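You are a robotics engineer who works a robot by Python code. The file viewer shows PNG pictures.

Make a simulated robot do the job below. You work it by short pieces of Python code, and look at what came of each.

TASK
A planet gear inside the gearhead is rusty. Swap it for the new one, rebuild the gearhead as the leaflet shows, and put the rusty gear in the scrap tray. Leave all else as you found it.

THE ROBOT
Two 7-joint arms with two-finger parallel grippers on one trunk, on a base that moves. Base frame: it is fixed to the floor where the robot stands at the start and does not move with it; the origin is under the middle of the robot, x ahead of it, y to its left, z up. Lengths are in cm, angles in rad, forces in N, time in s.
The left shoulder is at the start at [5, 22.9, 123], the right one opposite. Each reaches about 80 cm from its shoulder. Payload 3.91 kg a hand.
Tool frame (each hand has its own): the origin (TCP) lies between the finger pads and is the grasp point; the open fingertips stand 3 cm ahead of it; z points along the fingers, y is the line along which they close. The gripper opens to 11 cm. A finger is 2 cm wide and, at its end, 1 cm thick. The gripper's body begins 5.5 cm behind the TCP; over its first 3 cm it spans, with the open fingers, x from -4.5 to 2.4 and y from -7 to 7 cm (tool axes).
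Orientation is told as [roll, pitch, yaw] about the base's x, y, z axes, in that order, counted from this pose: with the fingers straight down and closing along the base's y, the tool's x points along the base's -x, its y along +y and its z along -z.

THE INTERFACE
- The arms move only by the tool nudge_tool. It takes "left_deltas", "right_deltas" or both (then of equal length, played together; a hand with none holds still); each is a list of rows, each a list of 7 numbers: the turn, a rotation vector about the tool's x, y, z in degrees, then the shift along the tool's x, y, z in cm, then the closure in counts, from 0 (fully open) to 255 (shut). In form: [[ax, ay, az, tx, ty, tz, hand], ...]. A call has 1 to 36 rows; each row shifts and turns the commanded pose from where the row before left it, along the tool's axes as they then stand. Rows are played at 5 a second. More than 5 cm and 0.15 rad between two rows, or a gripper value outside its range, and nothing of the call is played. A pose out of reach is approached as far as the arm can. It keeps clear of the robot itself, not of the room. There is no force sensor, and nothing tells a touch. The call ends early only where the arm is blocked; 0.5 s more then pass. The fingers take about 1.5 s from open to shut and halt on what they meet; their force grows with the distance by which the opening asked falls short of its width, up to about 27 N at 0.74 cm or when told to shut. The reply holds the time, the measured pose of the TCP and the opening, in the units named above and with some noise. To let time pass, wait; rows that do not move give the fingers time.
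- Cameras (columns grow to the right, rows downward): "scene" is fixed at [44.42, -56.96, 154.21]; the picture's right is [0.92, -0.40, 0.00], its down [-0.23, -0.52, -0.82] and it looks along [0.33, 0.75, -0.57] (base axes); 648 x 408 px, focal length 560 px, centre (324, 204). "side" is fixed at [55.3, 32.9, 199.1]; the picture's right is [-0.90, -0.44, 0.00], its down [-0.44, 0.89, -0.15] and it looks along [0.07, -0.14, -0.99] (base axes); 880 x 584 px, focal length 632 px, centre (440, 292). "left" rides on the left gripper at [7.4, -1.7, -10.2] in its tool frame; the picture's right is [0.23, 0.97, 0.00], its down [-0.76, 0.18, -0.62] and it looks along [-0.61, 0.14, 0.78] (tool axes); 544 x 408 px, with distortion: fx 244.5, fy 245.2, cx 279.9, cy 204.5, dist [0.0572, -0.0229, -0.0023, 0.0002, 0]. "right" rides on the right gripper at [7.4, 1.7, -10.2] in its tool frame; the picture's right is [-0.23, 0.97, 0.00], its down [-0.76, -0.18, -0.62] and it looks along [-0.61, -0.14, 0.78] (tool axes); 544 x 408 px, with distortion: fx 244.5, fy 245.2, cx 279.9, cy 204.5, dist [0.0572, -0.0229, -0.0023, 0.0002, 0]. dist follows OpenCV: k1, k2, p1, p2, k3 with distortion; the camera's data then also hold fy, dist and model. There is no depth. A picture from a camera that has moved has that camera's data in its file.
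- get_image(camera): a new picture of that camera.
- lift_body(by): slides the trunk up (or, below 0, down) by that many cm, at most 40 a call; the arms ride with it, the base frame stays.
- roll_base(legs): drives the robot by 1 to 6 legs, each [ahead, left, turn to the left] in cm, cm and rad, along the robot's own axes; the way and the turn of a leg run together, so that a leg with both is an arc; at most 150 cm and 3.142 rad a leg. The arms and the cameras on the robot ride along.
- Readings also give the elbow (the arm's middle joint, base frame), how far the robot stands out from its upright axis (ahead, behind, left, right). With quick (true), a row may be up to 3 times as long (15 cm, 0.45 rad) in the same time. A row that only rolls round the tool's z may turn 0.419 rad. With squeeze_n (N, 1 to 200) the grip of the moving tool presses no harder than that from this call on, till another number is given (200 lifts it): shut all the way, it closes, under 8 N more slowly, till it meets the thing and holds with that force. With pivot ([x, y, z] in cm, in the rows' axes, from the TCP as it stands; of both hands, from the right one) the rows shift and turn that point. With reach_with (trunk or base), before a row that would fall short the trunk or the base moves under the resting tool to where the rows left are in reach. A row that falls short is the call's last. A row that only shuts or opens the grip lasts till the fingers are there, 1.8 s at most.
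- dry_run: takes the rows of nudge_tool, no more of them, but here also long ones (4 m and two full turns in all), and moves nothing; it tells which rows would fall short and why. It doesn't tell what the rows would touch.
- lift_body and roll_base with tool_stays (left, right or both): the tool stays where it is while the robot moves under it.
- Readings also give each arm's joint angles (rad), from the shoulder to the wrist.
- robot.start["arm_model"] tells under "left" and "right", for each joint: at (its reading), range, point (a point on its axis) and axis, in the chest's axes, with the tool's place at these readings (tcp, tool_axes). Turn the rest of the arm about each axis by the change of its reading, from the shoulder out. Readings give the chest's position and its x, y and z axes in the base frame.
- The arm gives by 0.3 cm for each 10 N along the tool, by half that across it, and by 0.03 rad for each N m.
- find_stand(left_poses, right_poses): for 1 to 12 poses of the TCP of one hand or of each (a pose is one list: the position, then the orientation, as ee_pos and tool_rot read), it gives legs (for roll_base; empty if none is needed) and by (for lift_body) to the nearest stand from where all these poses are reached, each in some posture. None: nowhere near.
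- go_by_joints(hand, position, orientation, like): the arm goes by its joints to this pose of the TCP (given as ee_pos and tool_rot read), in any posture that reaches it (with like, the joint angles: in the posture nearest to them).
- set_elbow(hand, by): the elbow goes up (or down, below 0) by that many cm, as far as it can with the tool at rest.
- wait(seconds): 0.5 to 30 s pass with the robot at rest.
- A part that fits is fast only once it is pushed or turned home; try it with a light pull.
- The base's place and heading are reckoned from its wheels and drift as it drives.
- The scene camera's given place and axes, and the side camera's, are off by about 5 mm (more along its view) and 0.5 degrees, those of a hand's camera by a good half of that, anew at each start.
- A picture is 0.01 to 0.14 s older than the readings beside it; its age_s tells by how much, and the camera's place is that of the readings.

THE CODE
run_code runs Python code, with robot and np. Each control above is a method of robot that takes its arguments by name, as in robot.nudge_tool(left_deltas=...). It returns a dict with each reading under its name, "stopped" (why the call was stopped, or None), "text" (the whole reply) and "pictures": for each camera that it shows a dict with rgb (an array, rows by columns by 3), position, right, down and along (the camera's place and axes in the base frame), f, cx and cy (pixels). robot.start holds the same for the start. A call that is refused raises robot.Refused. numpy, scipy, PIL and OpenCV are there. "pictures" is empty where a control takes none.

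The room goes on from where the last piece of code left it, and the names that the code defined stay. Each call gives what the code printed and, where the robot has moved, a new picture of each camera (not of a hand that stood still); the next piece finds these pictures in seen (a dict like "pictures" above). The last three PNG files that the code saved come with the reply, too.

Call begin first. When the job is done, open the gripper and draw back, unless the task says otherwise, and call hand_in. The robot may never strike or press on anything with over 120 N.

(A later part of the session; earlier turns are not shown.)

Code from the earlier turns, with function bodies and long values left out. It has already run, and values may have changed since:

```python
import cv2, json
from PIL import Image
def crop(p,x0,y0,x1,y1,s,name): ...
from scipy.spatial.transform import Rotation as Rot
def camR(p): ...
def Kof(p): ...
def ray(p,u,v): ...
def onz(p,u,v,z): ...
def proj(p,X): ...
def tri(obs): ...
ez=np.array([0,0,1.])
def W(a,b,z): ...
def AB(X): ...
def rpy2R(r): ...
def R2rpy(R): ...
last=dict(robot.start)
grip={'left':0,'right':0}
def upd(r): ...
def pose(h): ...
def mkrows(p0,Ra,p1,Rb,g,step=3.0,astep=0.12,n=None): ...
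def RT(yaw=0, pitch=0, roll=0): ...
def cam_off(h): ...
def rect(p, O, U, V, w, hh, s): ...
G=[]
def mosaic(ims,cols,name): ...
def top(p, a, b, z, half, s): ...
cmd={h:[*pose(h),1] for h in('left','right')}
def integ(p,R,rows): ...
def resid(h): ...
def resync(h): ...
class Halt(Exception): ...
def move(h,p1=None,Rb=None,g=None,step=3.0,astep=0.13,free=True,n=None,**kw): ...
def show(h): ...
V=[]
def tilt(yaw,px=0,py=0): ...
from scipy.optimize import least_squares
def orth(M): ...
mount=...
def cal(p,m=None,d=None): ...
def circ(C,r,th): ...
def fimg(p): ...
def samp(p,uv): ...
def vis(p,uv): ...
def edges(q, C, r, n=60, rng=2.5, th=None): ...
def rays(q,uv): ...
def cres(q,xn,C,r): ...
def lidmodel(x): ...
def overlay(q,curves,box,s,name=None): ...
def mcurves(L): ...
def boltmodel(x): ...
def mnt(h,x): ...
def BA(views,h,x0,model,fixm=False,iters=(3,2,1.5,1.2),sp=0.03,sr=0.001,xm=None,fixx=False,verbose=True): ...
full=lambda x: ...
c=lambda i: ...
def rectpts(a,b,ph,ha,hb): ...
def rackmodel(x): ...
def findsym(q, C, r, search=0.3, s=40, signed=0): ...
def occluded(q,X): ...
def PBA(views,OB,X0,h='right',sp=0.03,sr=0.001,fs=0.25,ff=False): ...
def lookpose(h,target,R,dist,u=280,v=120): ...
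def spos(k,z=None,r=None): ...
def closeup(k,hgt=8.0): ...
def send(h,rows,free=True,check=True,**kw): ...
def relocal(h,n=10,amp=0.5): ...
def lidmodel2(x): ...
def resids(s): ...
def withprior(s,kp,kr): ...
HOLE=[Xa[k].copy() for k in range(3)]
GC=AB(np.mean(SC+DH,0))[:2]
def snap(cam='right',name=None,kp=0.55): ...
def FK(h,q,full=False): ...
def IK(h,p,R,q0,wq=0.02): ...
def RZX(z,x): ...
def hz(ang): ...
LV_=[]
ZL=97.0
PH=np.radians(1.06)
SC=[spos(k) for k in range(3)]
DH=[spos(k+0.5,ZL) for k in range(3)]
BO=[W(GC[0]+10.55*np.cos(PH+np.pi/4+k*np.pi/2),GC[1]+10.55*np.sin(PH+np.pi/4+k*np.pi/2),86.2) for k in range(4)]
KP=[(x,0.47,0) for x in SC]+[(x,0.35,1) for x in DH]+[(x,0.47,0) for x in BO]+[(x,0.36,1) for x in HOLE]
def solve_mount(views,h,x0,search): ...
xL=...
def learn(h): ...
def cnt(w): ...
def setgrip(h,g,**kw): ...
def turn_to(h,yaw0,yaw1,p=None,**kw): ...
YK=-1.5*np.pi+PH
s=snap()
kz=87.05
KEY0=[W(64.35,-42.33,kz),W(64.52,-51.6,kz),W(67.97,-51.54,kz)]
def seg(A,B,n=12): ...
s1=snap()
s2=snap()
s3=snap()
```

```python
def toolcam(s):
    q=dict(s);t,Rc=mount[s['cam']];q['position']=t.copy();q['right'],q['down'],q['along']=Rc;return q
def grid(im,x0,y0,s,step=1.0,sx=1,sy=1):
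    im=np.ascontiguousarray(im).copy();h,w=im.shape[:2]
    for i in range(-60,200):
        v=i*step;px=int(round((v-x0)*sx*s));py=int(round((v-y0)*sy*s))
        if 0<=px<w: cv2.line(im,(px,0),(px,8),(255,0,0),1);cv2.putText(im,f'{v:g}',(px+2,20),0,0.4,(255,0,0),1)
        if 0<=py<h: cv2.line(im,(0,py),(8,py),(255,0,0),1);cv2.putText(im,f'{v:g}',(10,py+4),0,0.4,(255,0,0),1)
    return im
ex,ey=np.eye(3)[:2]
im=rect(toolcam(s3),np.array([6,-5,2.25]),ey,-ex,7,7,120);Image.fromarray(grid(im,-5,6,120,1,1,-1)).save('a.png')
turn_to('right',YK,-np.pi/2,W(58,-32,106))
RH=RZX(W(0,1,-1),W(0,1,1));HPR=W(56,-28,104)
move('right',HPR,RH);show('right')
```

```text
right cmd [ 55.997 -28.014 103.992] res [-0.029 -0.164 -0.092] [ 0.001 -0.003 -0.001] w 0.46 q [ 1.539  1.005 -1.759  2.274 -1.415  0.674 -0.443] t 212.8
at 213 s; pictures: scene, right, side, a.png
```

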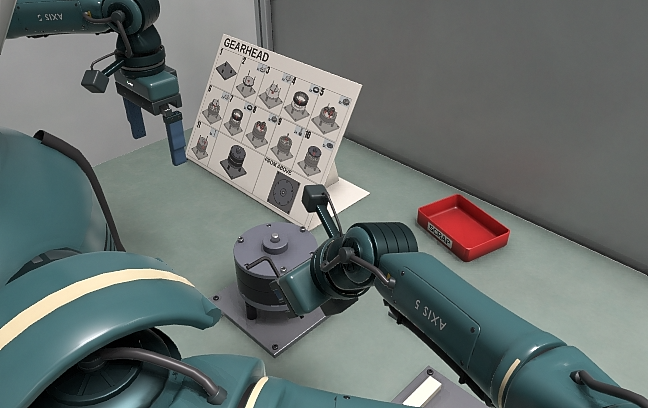

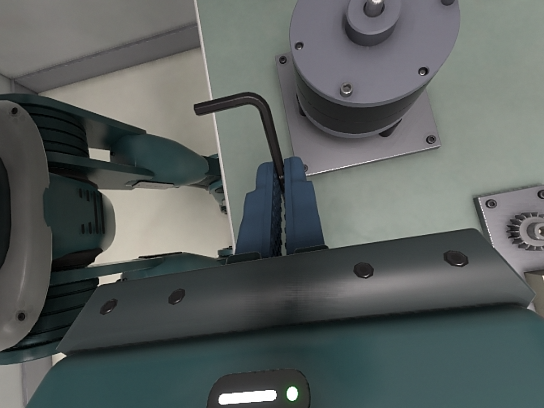

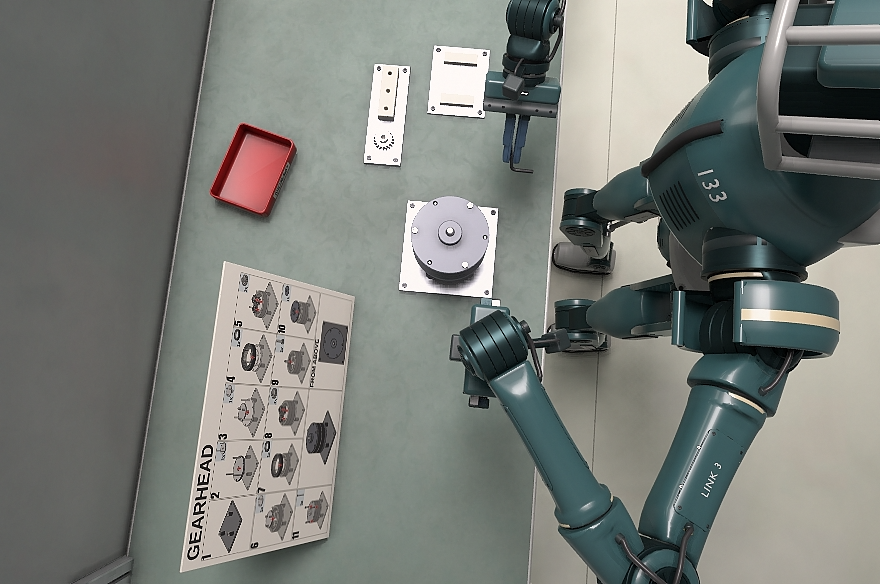

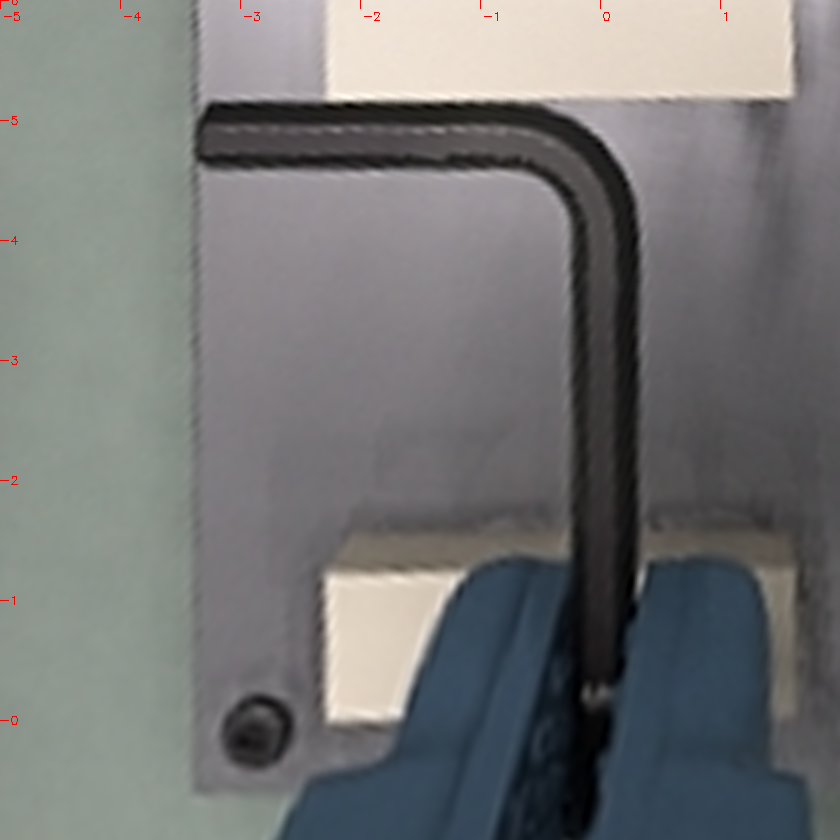

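```python
relocal('right',8)
KinR=(np.array([4.88,0.04,2.25]),RZX([-1,0,0],[0,-1,0]))
KinL=(np.array([-0.65,0,0.6]),np.eye(3))
def keypts(o,R): return [seg(o+R@[0,0,0.8],o+R@[0,0,9.25],12),seg(o+R@[0.8,0,0],o+R@[3.4,0,0],5)]
def keyworld(h,Kin,s=None):
    p,R=cmd[h][:2] if s is None else (s['tp'],s['tR']);return p+R@Kin[0],R@Kin[1]
ko,kR=keyworld('right',KinR);RLh=kR@KinL[1].T;pLh=ko-RLh@KinL[0];print(AB(pLh))
setgrip('left',cnt(2.6))
move('left',pLh-RLh[:,2]*12,RLh);show('left')
move('left',pLh-RLh[:,2]*5,RLh,step=2);relocal('left',8);move('left',pLh-RLh[:,2]*4.5,RLh)
sl=snap('left');sr=snap('right');ko,kR=keyworld('right',KinR,sr)
overlay(cal(sl),keypts(ko,kR),(170,20,400,250),4,'a.png')
overlay(cal(sr),keypts(ko,kR),(150,0,380,230),4,'b.png');
```

```text
relocal [-0.084  0.107  0.105] [0.076 0.092 0.094] [-2.689 -0.272 -0.259]
[ 55.319 -22.579 106.282]
left cmd [ 55.307 -14.085 114.758] res [ 0.038 -0.005 -0.008] [-0.002  0.003  0.001] w 2.6 q [ 1.759  1.038 -1.583  2.283 -1.094  0.887 -2.009] t 220.7
relocal [-0.041  0.033 -0.01 ] [0.097 0.077 0.056] [ 1.79  -0.649 -0.311]
at 227 s; pictures: scene, left, side, a.png, b.png
```

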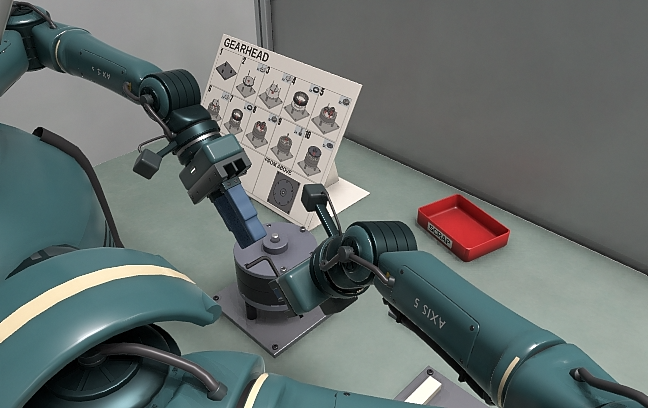

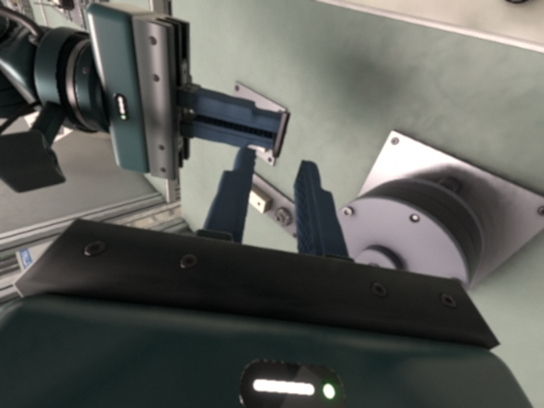

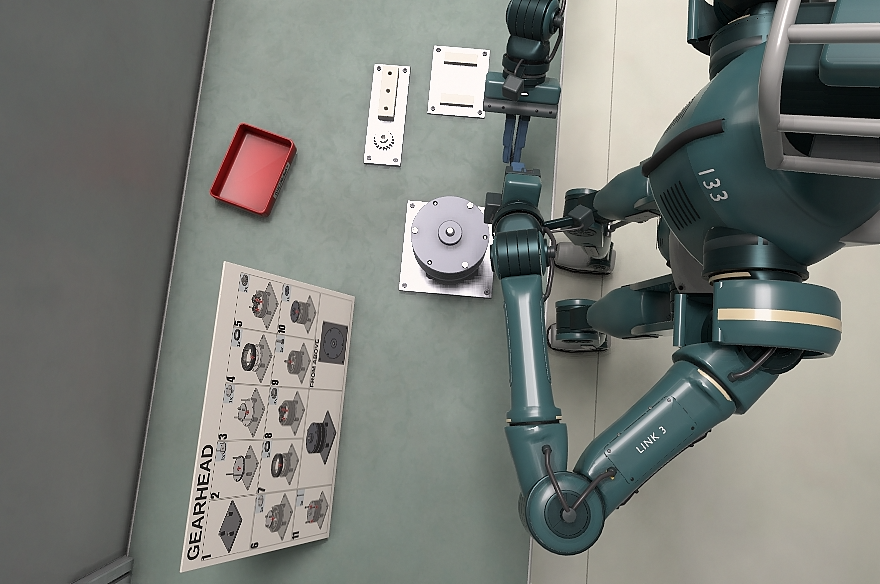

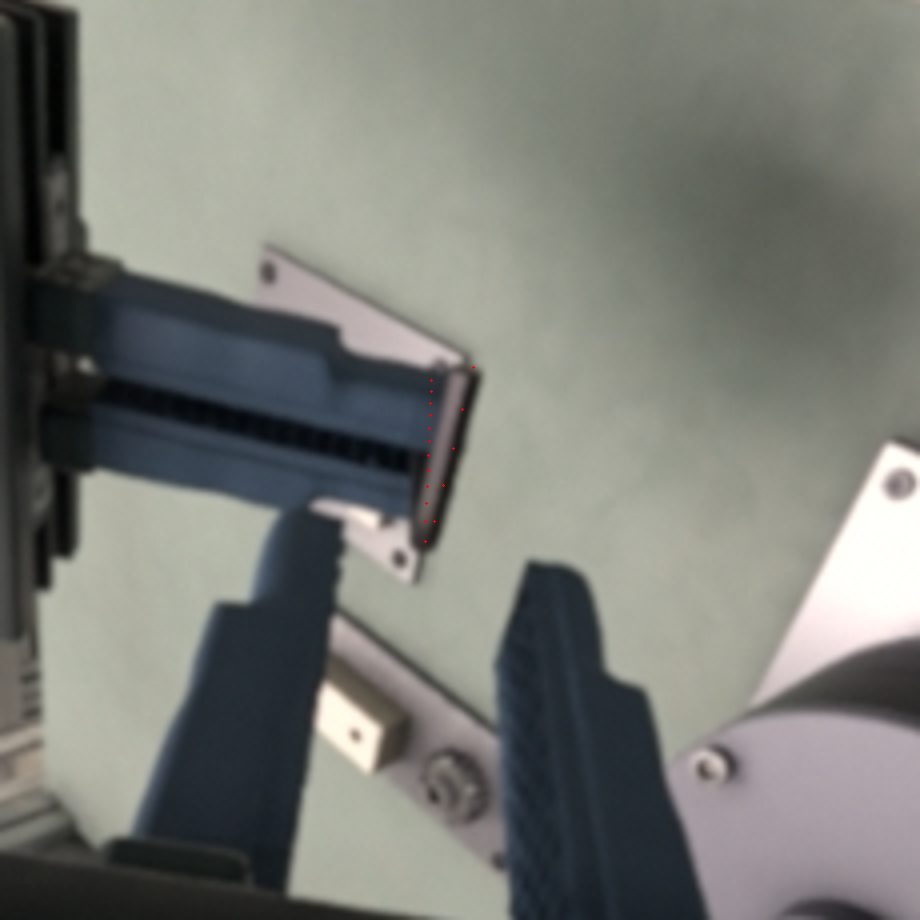

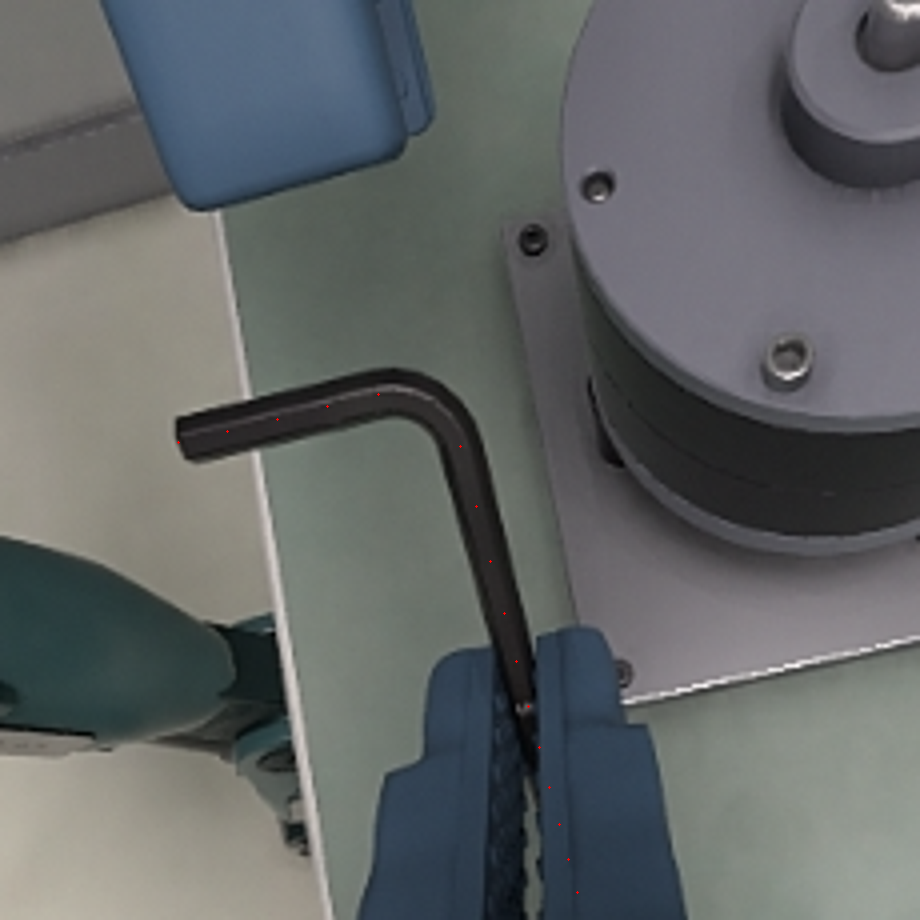

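```python
pLh=ko-RLh@KinL[0]-RLh[:,1]*0.1
move('left',pLh,RLh,step=1.2);show('left');sa=snap('right')
print(setgrip('left',cnt(1.0)));print(setgrip('left',255));show('left');show('right');sb=snap('right');sl=snap('left')
mosaic([np.array(crop(s,150,0,380,230,3,'a.png')) for s in(sa,sb)]+[np.array(crop(sl,170,40,400,270,3,'a.png'))],3,'a.png')
```

```text
left cmd [ 55.284 -22.605 106.29 ] res [-0.02  -0.019 -0.12 ] [-0.001  0.001 -0.001] w 2.6 q [ 1.606  0.716 -1.747  2.224 -1.559  0.649 -1.689] t 228.7
1.01
0.44
left cmd [ 55.284 -22.605 106.29 ] res [-0.013 -0.054  0.04 ] [0.001 0.003 0.002] w 0.44 q [ 1.607  0.717 -1.745  2.224 -1.557  0.651 -1.691] t 229.9
right cmd [ 55.93  -28.047 104.005] res [-0.075 -0.01  -0.015] [-0.    -0.     0.001] w 0.46 q [ 1.527  1.002 -1.754  2.271 -1.424  0.675 -0.442] t 229.9
at 230 s; pictures: scene, left, side
```

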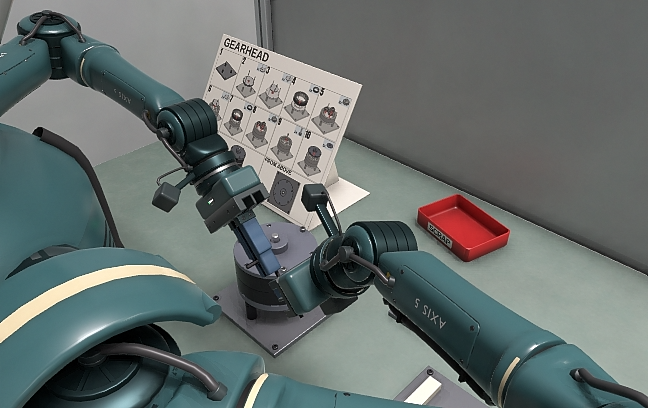

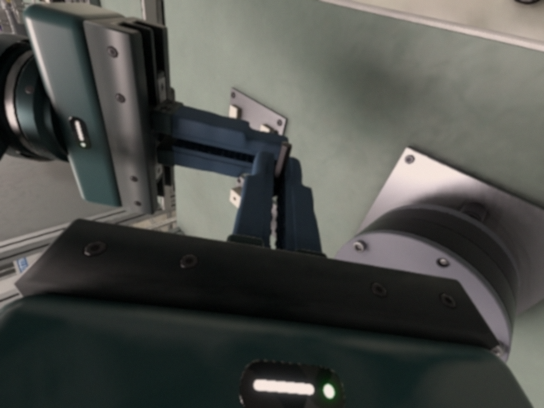

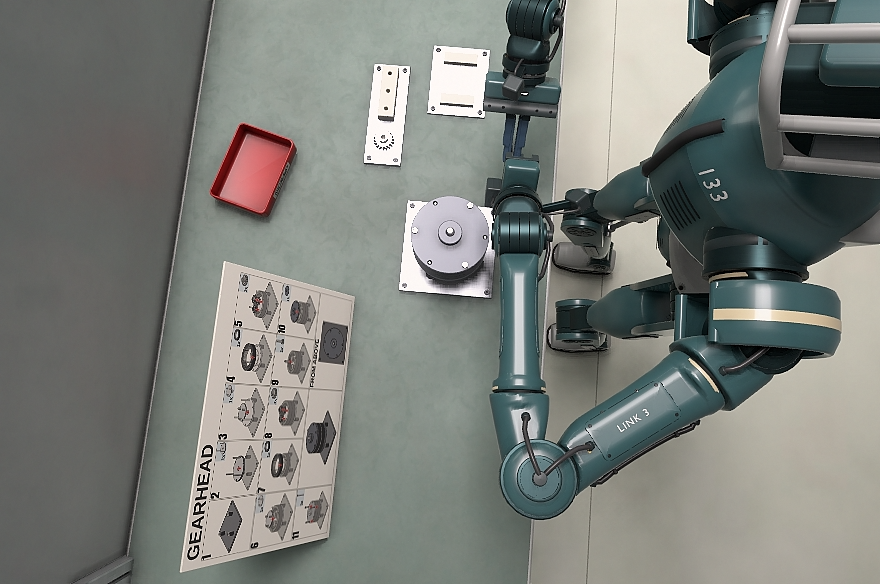

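```python
handover=dict(R=(cmd['right'][0].copy(),cmd['right'][1].copy()),L=(cmd['left'][0].copy(),cmd['left'][1].copy()))
print(setgrip('right',cnt(6)))
send('right',[[0,0,0,0,0,-1.5,cnt(6)]]*2);send('right',[[0,0,0,-1.5,0,0,cnt(6)]])
show('left');sr=snap('right');sl=snap('left');ko,kR=keyworld('left',KinL,sl)
overlay(cal(sr),keypts(ko,kR),(170,0,400,250),4,'k1.png')
overlay(cal(sl),keypts(ko,kR),(200,60,350,230),5,'k2.png');
```

```text
6.03
left cmd [ 55.284 -22.605 106.29 ] res [ 0.    -0.048  0.05 ] [-0.002  0.001 -0.001] w 0.43 q [ 1.607  0.717 -1.745  2.224 -1.557  0.651 -1.691] t 232.7
at 233 s; pictures: scene, right, side, k1.png, k2.png
```

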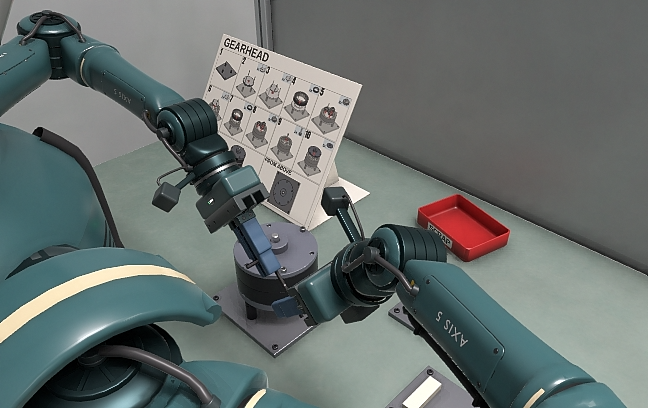

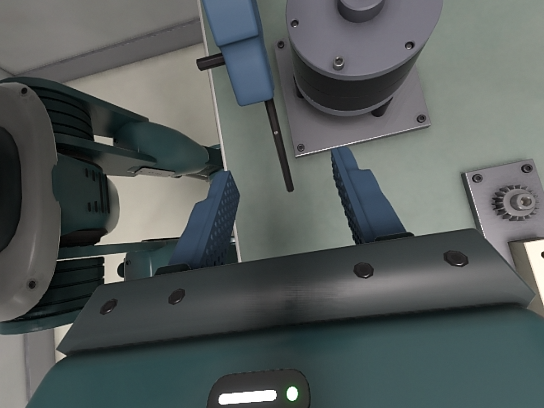

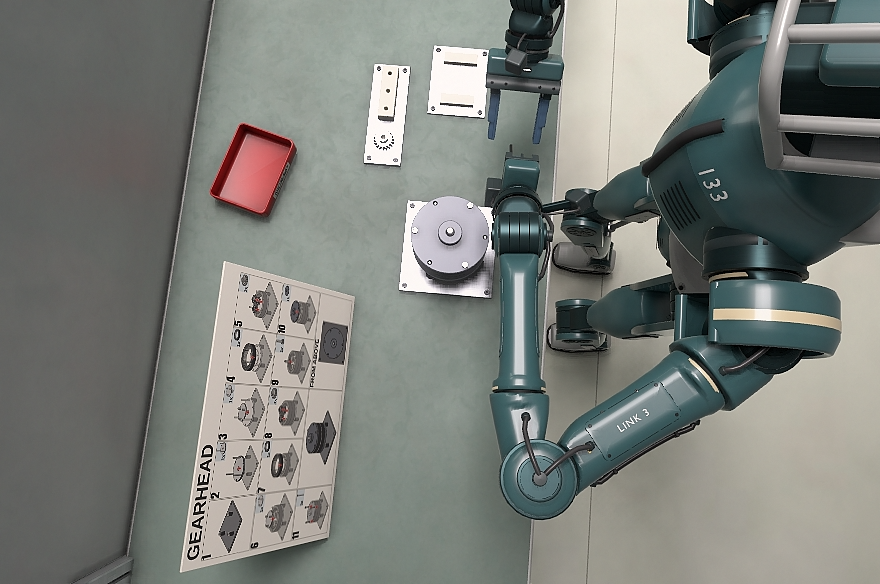

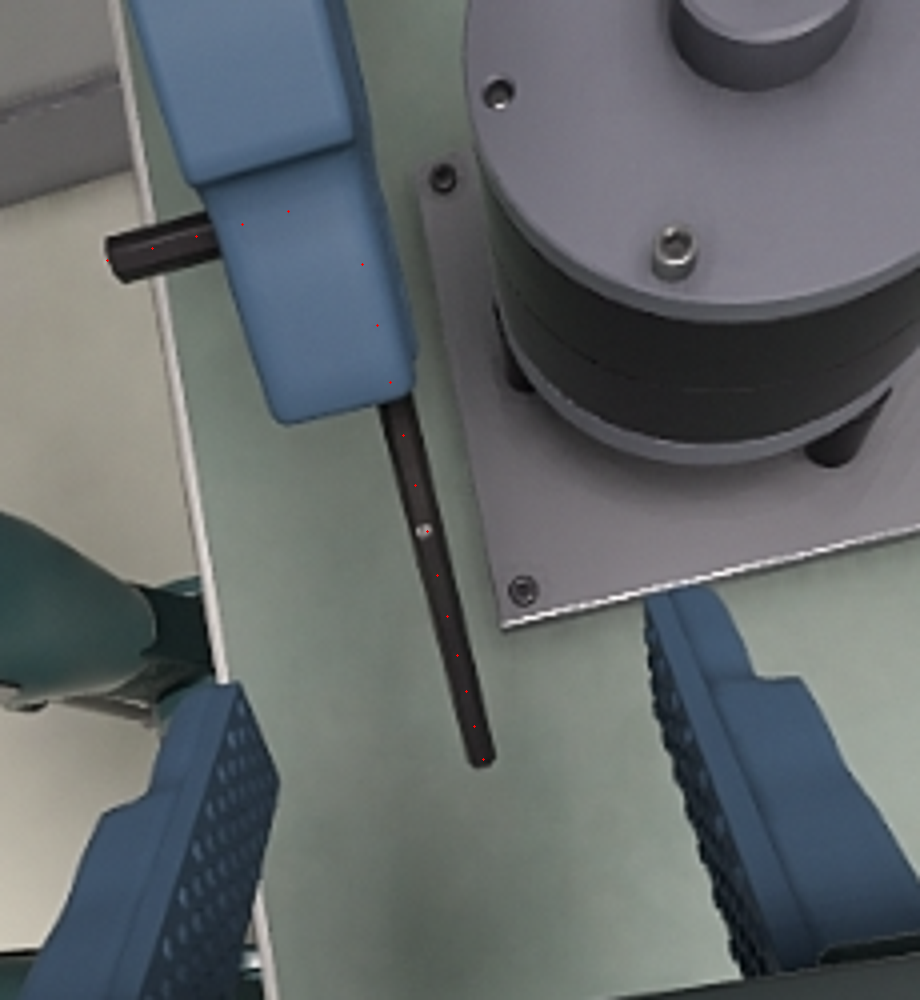

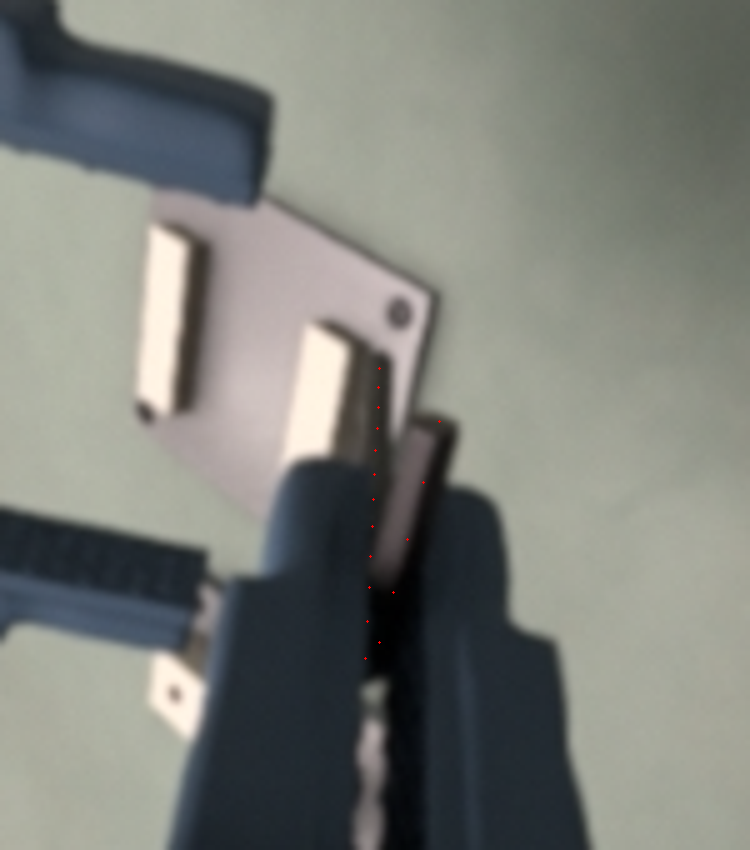

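```python
send('right',[[0,0,0,0,0,-2,0]]*2)
move('left',cmd['left'][0]+W(0,3,4));move('left',W(61.6,-12,113),RT(0))
pit=np.radians(12);RO=RZX(W(0,np.cos(pit),-np.sin(pit)),ez)
def obs_pose(campos,R=RO): return campos-R@mount['right'][0]
pO=obs_pose(W(60.5,-34,104));print(AB(pO),AB(pO+RO@[0,0,3]))
move('right',pO+W(0,-3,4),RO);move('right',pO,RO);show('right')
KT=np.array([-0.65,0,9.85])
def keypose(tip,yaw): R=RT(yaw);return tip-R@KT,R
KC=[]
for y in(0,0.8,1.57,2.35,3.14,3.9,4.7):
    move('left',*keypose(SC[2]+ez*1.2,y),astep=0.14);KC.append((snap('left'),snap('right')))
show('left')
mosaic([overlay(cal(sr),keypts(*keyworld('left',KinL,sl))+[circ(SC[2],0.5,np.linspace(0,6.28,12))],(220,20,340,140),4) for sl,sr in KC],4,'k1.png')
```

```text
[ 58.826 -25.532  94.276] [ 58.826 -22.597  93.653]
right cmd [ 58.821 -25.534  94.277] res [-0.059 -0.025  0.003] [-0.003  0.002 -0.001] w 11.0 q [ 0.764  0.89  -1.396  1.843 -0.534  0.543 -1.796] t 239.3
left cmd [ 61.656 -18.613 108.682] res [0.033 0.026 0.138] [-0.001  0.001  0.002] w 0.43 q [ 2.412  0.065 -2.375  1.829 -0.688  0.899  2.615] t 250.7
at 251 s; pictures: scene, right, left, side, k1.png
```

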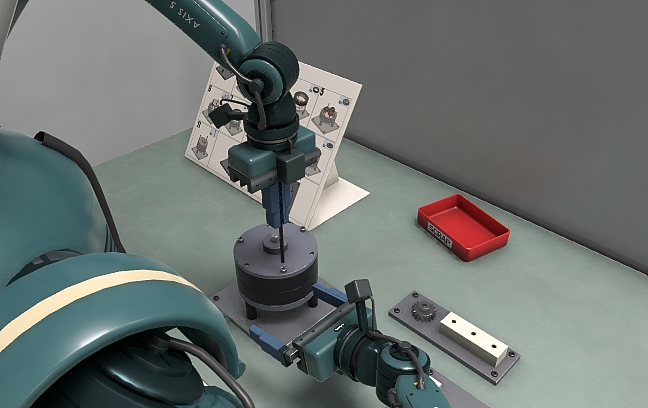

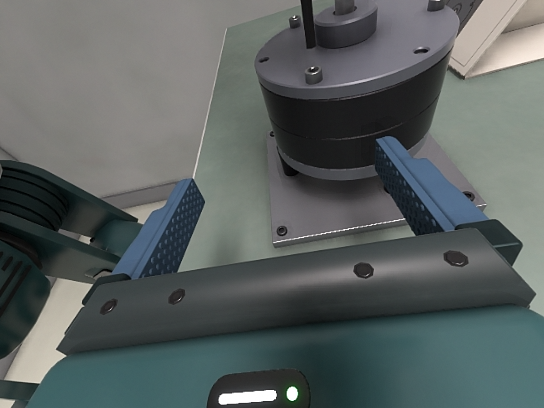

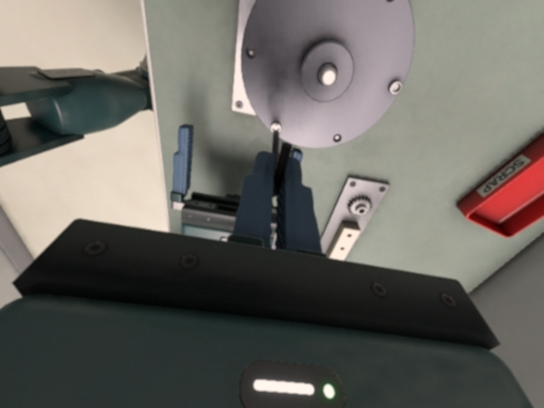

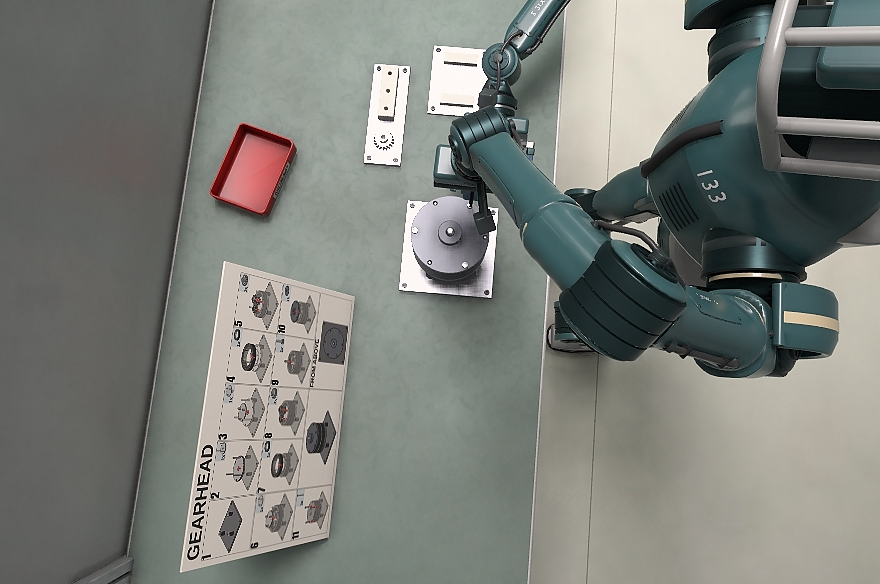

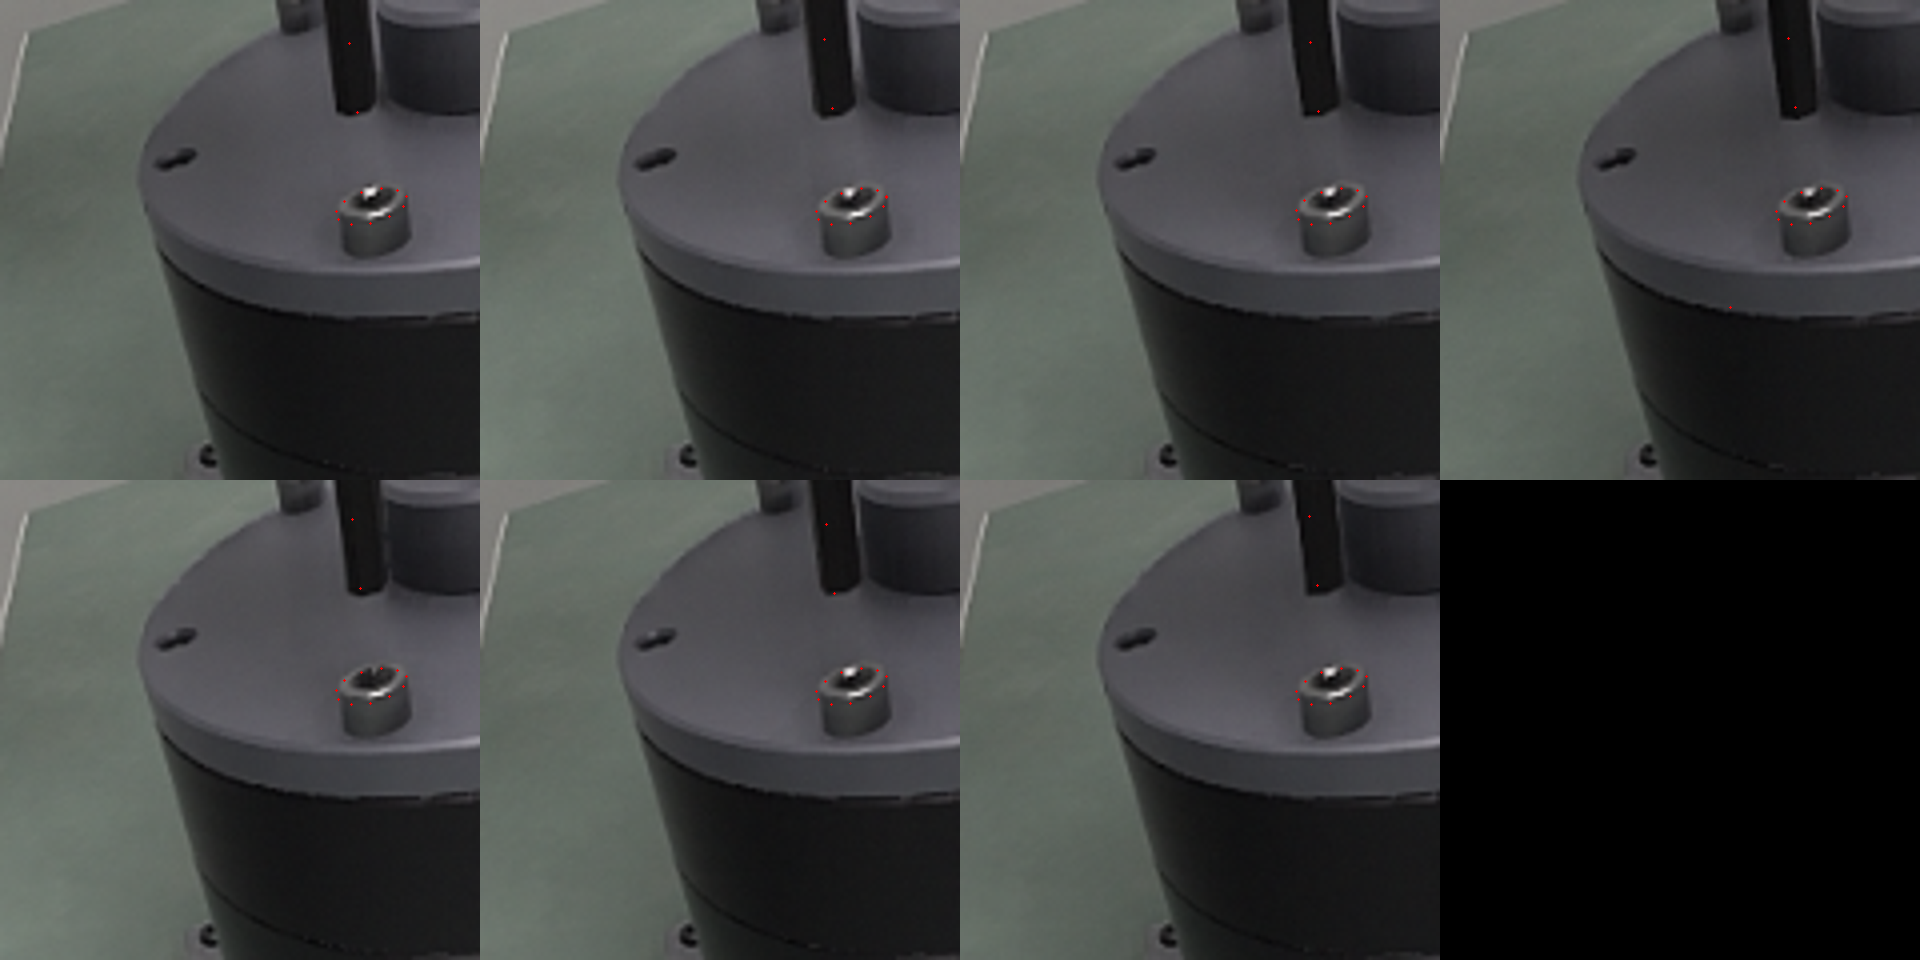

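```python
def localize(s,pts,search=0.25,sp=0.06,sr=0.0012,verbose=True,it=2):
    s.pop('d',None);d=np.zeros(6)
    for k in range(it):
        q=cal(s,d=d);ob=[]
        for C,r,sg in pts:
            if camR(q)[2]@(C-q['position'])<5: continue
            f=findsym(q,C,r,search if k==0 else 0.1,signed=sg)
            if f: ob.append((C,rays(q,[f[1]])[0,:2]))
        def rr(d):
            q=cal(s,d=d);M=np.array([q['right'],q['down'],q['along']]);Y=np.array([M@(C-q['position']) for C,_ in ob]);return (Y[:,:2]/Y[:,2:]-np.array([x for _,x in ob]))*244.5
        def f(d):
            z=rr(d).ravel()/0.25;return np.r_[np.sign(z)*np.sqrt(2*np.log1p(z*z/2)),d[:3]/sp,d[3:]/sr]
        d=least_squares(f,d,x_scale=[.05]*3+[.001]*3).x
    s['d']=d
    if verbose: print('loc',AB(d[:3]),d[3:]*1000,np.round(np.linalg.norm(rr(d),axis=1),1))
    return s['tp']+d[:3],Rot.from_rotvec(d[3:]).as_matrix()@s['tR']
def sideview(q,C,hw=1.0,up=2.0,dn=1.0,s=100):
    v=C-q['position'];v[2]=0;v/=np.linalg.norm(v);u=np.cross(v,ez)
    return rect(q,C-u*hw+ez*up,u,-ez,2*hw,up+dn,s),u
def band(im,r0,r1,w0,w1,s=100):
    # centre and width of an upright thing, from its two edges
    g=np.sqrt(im[r0:r1].astype(float)+4).mean(0);gr=np.linalg.norm(g[4:]-g[:-4],axis=1);gr=np.r_[0,0,gr,0,0];best=(0,0,0)
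    for w in range(int(w0*s),int(w1*s)+1):
        sc=np.sqrt(gr[:-w]*gr[w:]);i=sc.argmax()
        if sc[i]>best[0]: best=(sc[i],(i+w/2-im.shape[1]/2)/s,w/s)
    return best[1],best[2]
A=[];b=[];ims=[]
for sl,sr in KC:
    im,u=sideview(cal(sr),SC[2]);kc,kw=band(im,10,60,0.45,0.65);hc,hw=band(im,232,250,0.9,1.1);ims.append(im)
    p,R=localize(sl,[k for k in KP[:6] if np.linalg.norm(k[0]-SC[2])>1])
    pred=(p+R@(KT-[0,0,0.4])-SC[2])@u;A.append([*(R.T@u)[:2],1]);b.append(kc-hc-pred)
    col=im[:,int(100+kc*100)-8:int(100+kc*100)+8].astype(float).mean((1,2));zt=2-(50+np.argmax(np.diff(col[50:130])))/100
    print(kc,kw,hc,hw,'pred',round(pred,3),'tip z',round(zt,2),'pred',round((p+R@KT-SC[2])[2],2))
sol=np.linalg.lstsq(np.array(A),np.array(b),rcond=None)[0];print(sol,np.array(A)@sol-b)
mosaic(ims,7,'k1.png')
```

```text
loc [0.02 0.03 0.1 ] [ 0.505 -0.223  0.231] [0.9 0.3 0.4 0.4]
-0.03 0.54 0.03 0.98 pred -0.012 tip z 1.17 pred 1.32
loc [ 0.016 -0.033  0.083] [ 0.342 -0.167 -0.171] [0.5 0.4 0.9 0.5 0.2]
-0.06 0.52 0.03 0.98 pred -0.073 tip z 1.15 pred 1.31
loc [ 0.028 -0.03  -0.065] [-0.304 -0.36   0.256] [1.  0.5 0.6 1.4]
0.01 0.48 0.025 0.97 pred 0.013 tip z 1.14 pred 1.12
loc [ 0.015 -0.027  0.071] [ 0.11   0.143 -0.335] [1.6 0.4 0.7 0.2]
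0.0 0.5 0.025 0.97 pred -0.035 tip z 1.11 pred 1.3
loc [0.027 0.014 0.028] [ 0.167 -0.114 -0.58 ] [1.1 0.1 0.1 0.4]
0.09 0.48 0.04 0.98 pred 0.035 tip z 1.13 pred 1.24
loc [0.012 0.007 0.048] [ 0.082 -0.148 -0.53 ] [0.4 0.5]
0.015 0.51 0.035 0.97 pred -0.067 tip z 1.18 pred 1.23
loc [0.051 0.009 0.02 ] [ 0.177 -0.341 -0.631] [0.1 0.7 0.2]
0.065 0.47 0.03 0.98 pred 0.025 tip z 1.15 pred 1.27
[ 0.03   0.019 -0.003] [ 0.013 -0.02   0.008 -0.003  0.013 -0.016  0.004]
at 251 s; pictures: k1.png
```

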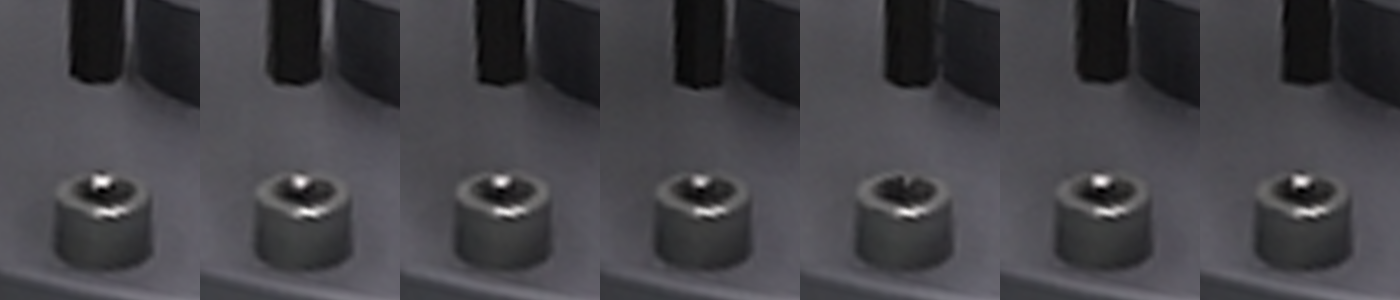

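```python
KT=np.array([-0.62,0.02,9.87])
def lpts(k): return [p for p in KP[:6] if np.linalg.norm(p[0]-SC[k])>1]+[(W(*GC,98.3),1.93,0)][:0]
def tip_err(k,C=None,verbose=True):
    C=SC[k] if C is None else C
    sl=snap('left');p,R=localize(sl,lpts(k),verbose=False);e=p+R@KT-C
    if verbose: print('tip by left cam',AB(e))
    return e,sl
def side(k,C=None):
    C=SC[k] if C is None else C
    sr=snap('right');im,u=sideview(cal(sr),C,1.0,1.6,1.0,150);return im
def aim(k,yaw,h=0.3,C=None,n=2):
    C=SC[k] if C is None else C;off=np.zeros(3)
    move('left',*keypose(C+ez*h,yaw),astep=0.14)
    for i in range(n):
        e,sl=tip_err(k,C);e[2]=0
        if np.linalg.norm(e)<0.02: break
        move('left',cmd['left'][0]-e,free=False)
turn_yaw=4.7
for y in(3.2,1.6,0.055): move('left',*keypose(SC[2]+ez*1.2,y),astep=0.14)
aim(2,0.055,n=3);i0=side(2);show('left')
move('left',cmd['left'][0]-ez*0.7,free=False,n=4);show('left');i1=side(2);tip_err(2)
mosaic([i0,i1],2,'k1.png')
```

```text
tip by left cam [-0.066  0.032  0.312]
tip by left cam [-0.038  0.037  0.302]
tip by left cam [ 0.041 -0.064  0.338]
left cmd [ 61.081 -19.324 107.788] res [-0.1   -0.08  -0.108] [ 0.001 -0.001  0.001] w 0.43 q [ 1.869  0.333 -1.775  1.84  -1.323  1.4   -1.639] t 260.5
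left cmd [ 61.081 -19.324 107.088] res [-0.087 -0.074  0.172] [ 0.001 -0.001  0.001] w 0.43 q [ 1.861  0.335 -1.782  1.843 -1.335  1.391 -1.637] t 261.6
tip by left cam [ 0.011  0.077 -0.281]
at 262 s; pictures: scene, left, side, k1.png
```

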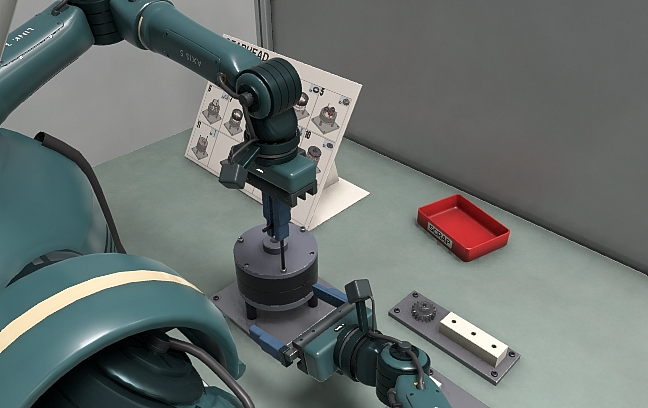

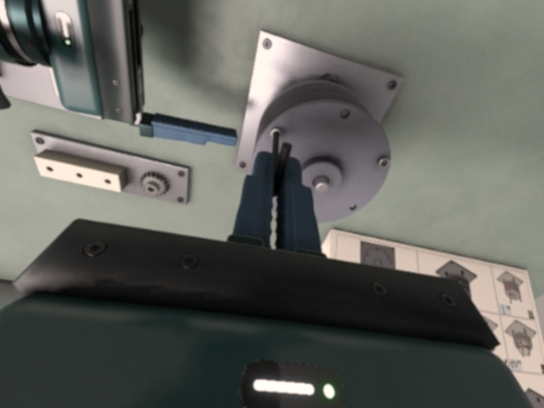

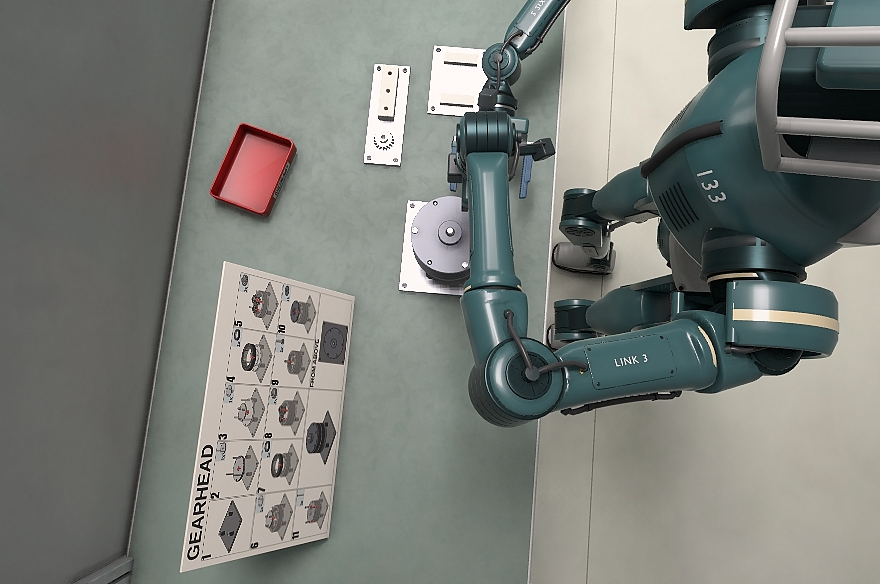

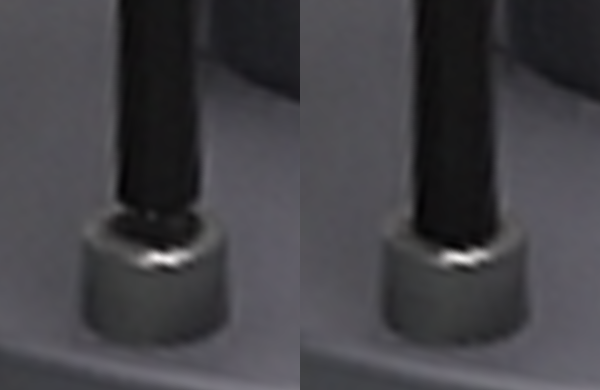

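```python
def via(h,poses,free=False,g=None,**kw):
    p,R=cmd[h][:2];rows=[]
    for p1,R1 in poses:
        rows+=mkrows(p,R,p1,R1,grip[h] if g is None else g,4,0.145);p,R=p1,R1
    return send(h,rows,free,**kw)
def cur_yaw(h):
    x=AB(cmd[h][1][:,0]);return np.arctan2(-x[1],-x[0])
def spin(h,ang,axis_pt,dz=0,step=0.1,**kw):
    # turn about the upright through a point of the tool
    p,R=cmd[h][:2];c=p+R@axis_pt;n=max(1,int(np.ceil(abs(ang)/step)));P_=[]
    for i in range(1,n+1):
        Ri=Rot.from_euler('z',ang*i/n).as_matrix()@R;P_.append((c+ez*dz*i/n-Ri@axis_pt,Ri))
    return via(h,P_,**kw)
def stat(h):
    dp,dr=resid(h);print(f"yaw {cur_yaw(h):.3f} res",AB(dp),'mrad',np.round(AB(dr)*1000,1),'w',last[h+'_gripper_width'],'q7',last[h+'_joint angles'][6])
ims=[]
for i in range(8):
    spin('left',0.07,KT,step=0.04);stat('left');ims.append(side(2))
    if last['left_gripper_width']>0.62: break
mosaic(ims,4,'k1.png')
```

```text
yaw 0.125 res [0.128 0.011 0.192] mrad [ 3.8  1.6 -0.1] w 0.43 q7 -1.576
yaw 0.195 res [0.122 0.032 0.192] mrad [ 2.8  0.6 -2.1] w 0.43 q7 -1.508
yaw 0.265 res [0.137 0.031 0.192] mrad [ 0.1  3.2 -4.1] w 0.43 q7 -1.443
yaw 0.335 res [-0.087  0.004  0.152] mrad [ 0.2  2.3 -2.1] w 0.43 q7 -1.37
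yaw 0.405 res [-0.097  0.009  0.152] mrad [-1.  -0.4  0.9] w 0.43 q7 -1.297
yaw 0.475 res [-0.124  0.029  0.152] mrad [-1.4 -1.8 -4.1] w 0.43 q7 -1.229
yaw 0.545 res [ 0.014 -0.072  0.122] mrad [ 1.8 -1.2  3.9] w 0.43 q7 -1.154
yaw 0.615 res [0.072 0.146 0.082] mrad [3.5 0.1 1.9] w 0.43 q7 -1.089
at 267 s; pictures: scene, left, side, k1.png
```

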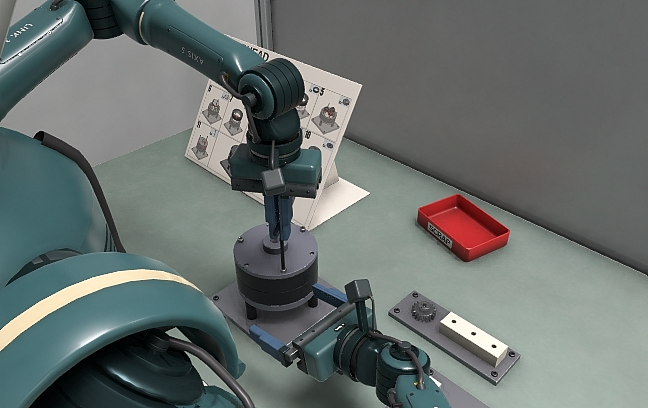

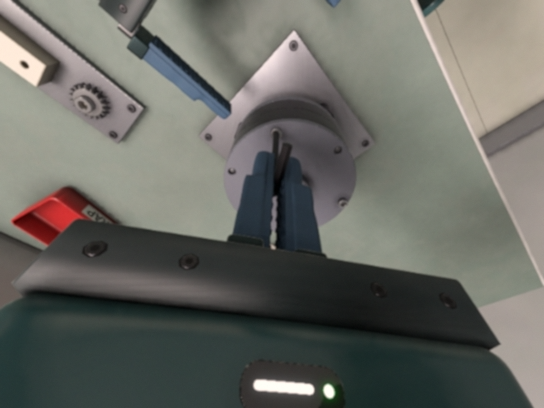

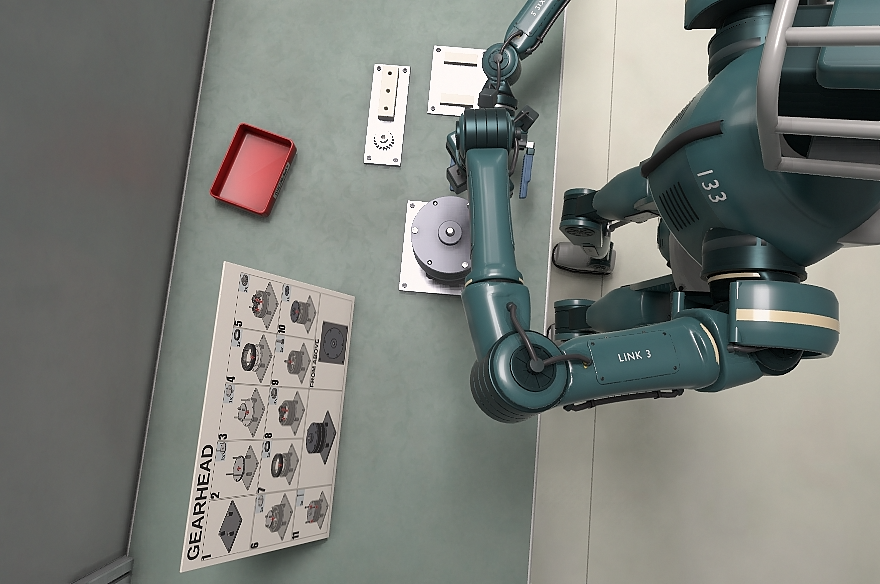

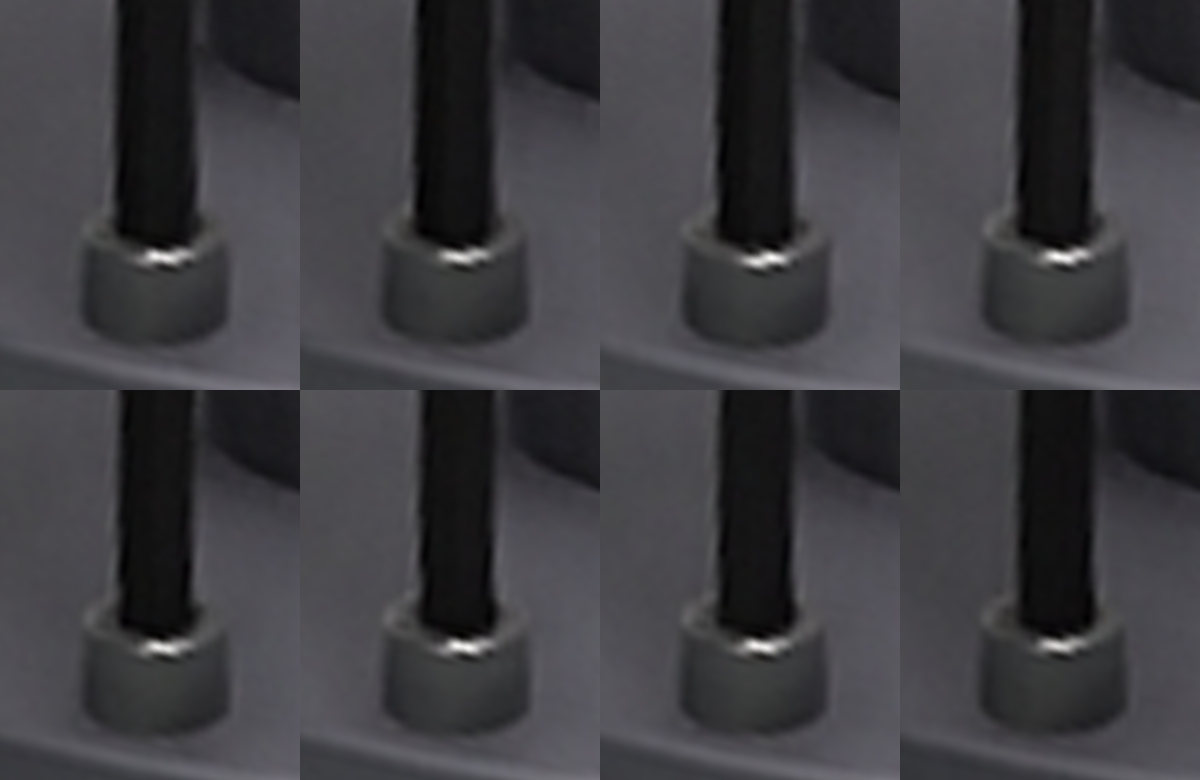

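```python
ims=[side(2)]
for i in range(5):
    spin('left',0.9,KT,dz=0.014,step=0.12);stat('left');ims.append(side(2))
mosaic(ims,6,'k1.png')
```

```text
yaw 1.515 res [-0.028 -0.059  0.018] mrad [ 4.8 -2.3  4.9] w 0.43 q7 -0.22
yaw 2.415 res [-0.065  0.053  0.194] mrad [ 3.6 -0.6  2.9] w 0.43 q7 0.627
yaw -2.968 res [-0.021 -0.002  0.03 ] mrad [1.  6.2 6.1] w 0.43 q7 1.463
yaw -2.068 res [-0.116 -0.091  0.136] mrad [-0.2  3.6  7.1] w 0.43 q7 2.281
yaw -1.168 res [-0.102  0.012  0.172] mrad [-2.3 -2.   9.1] w 0.43 q7 3.021
at 277 s; pictures: scene, left, side, k1.png
```

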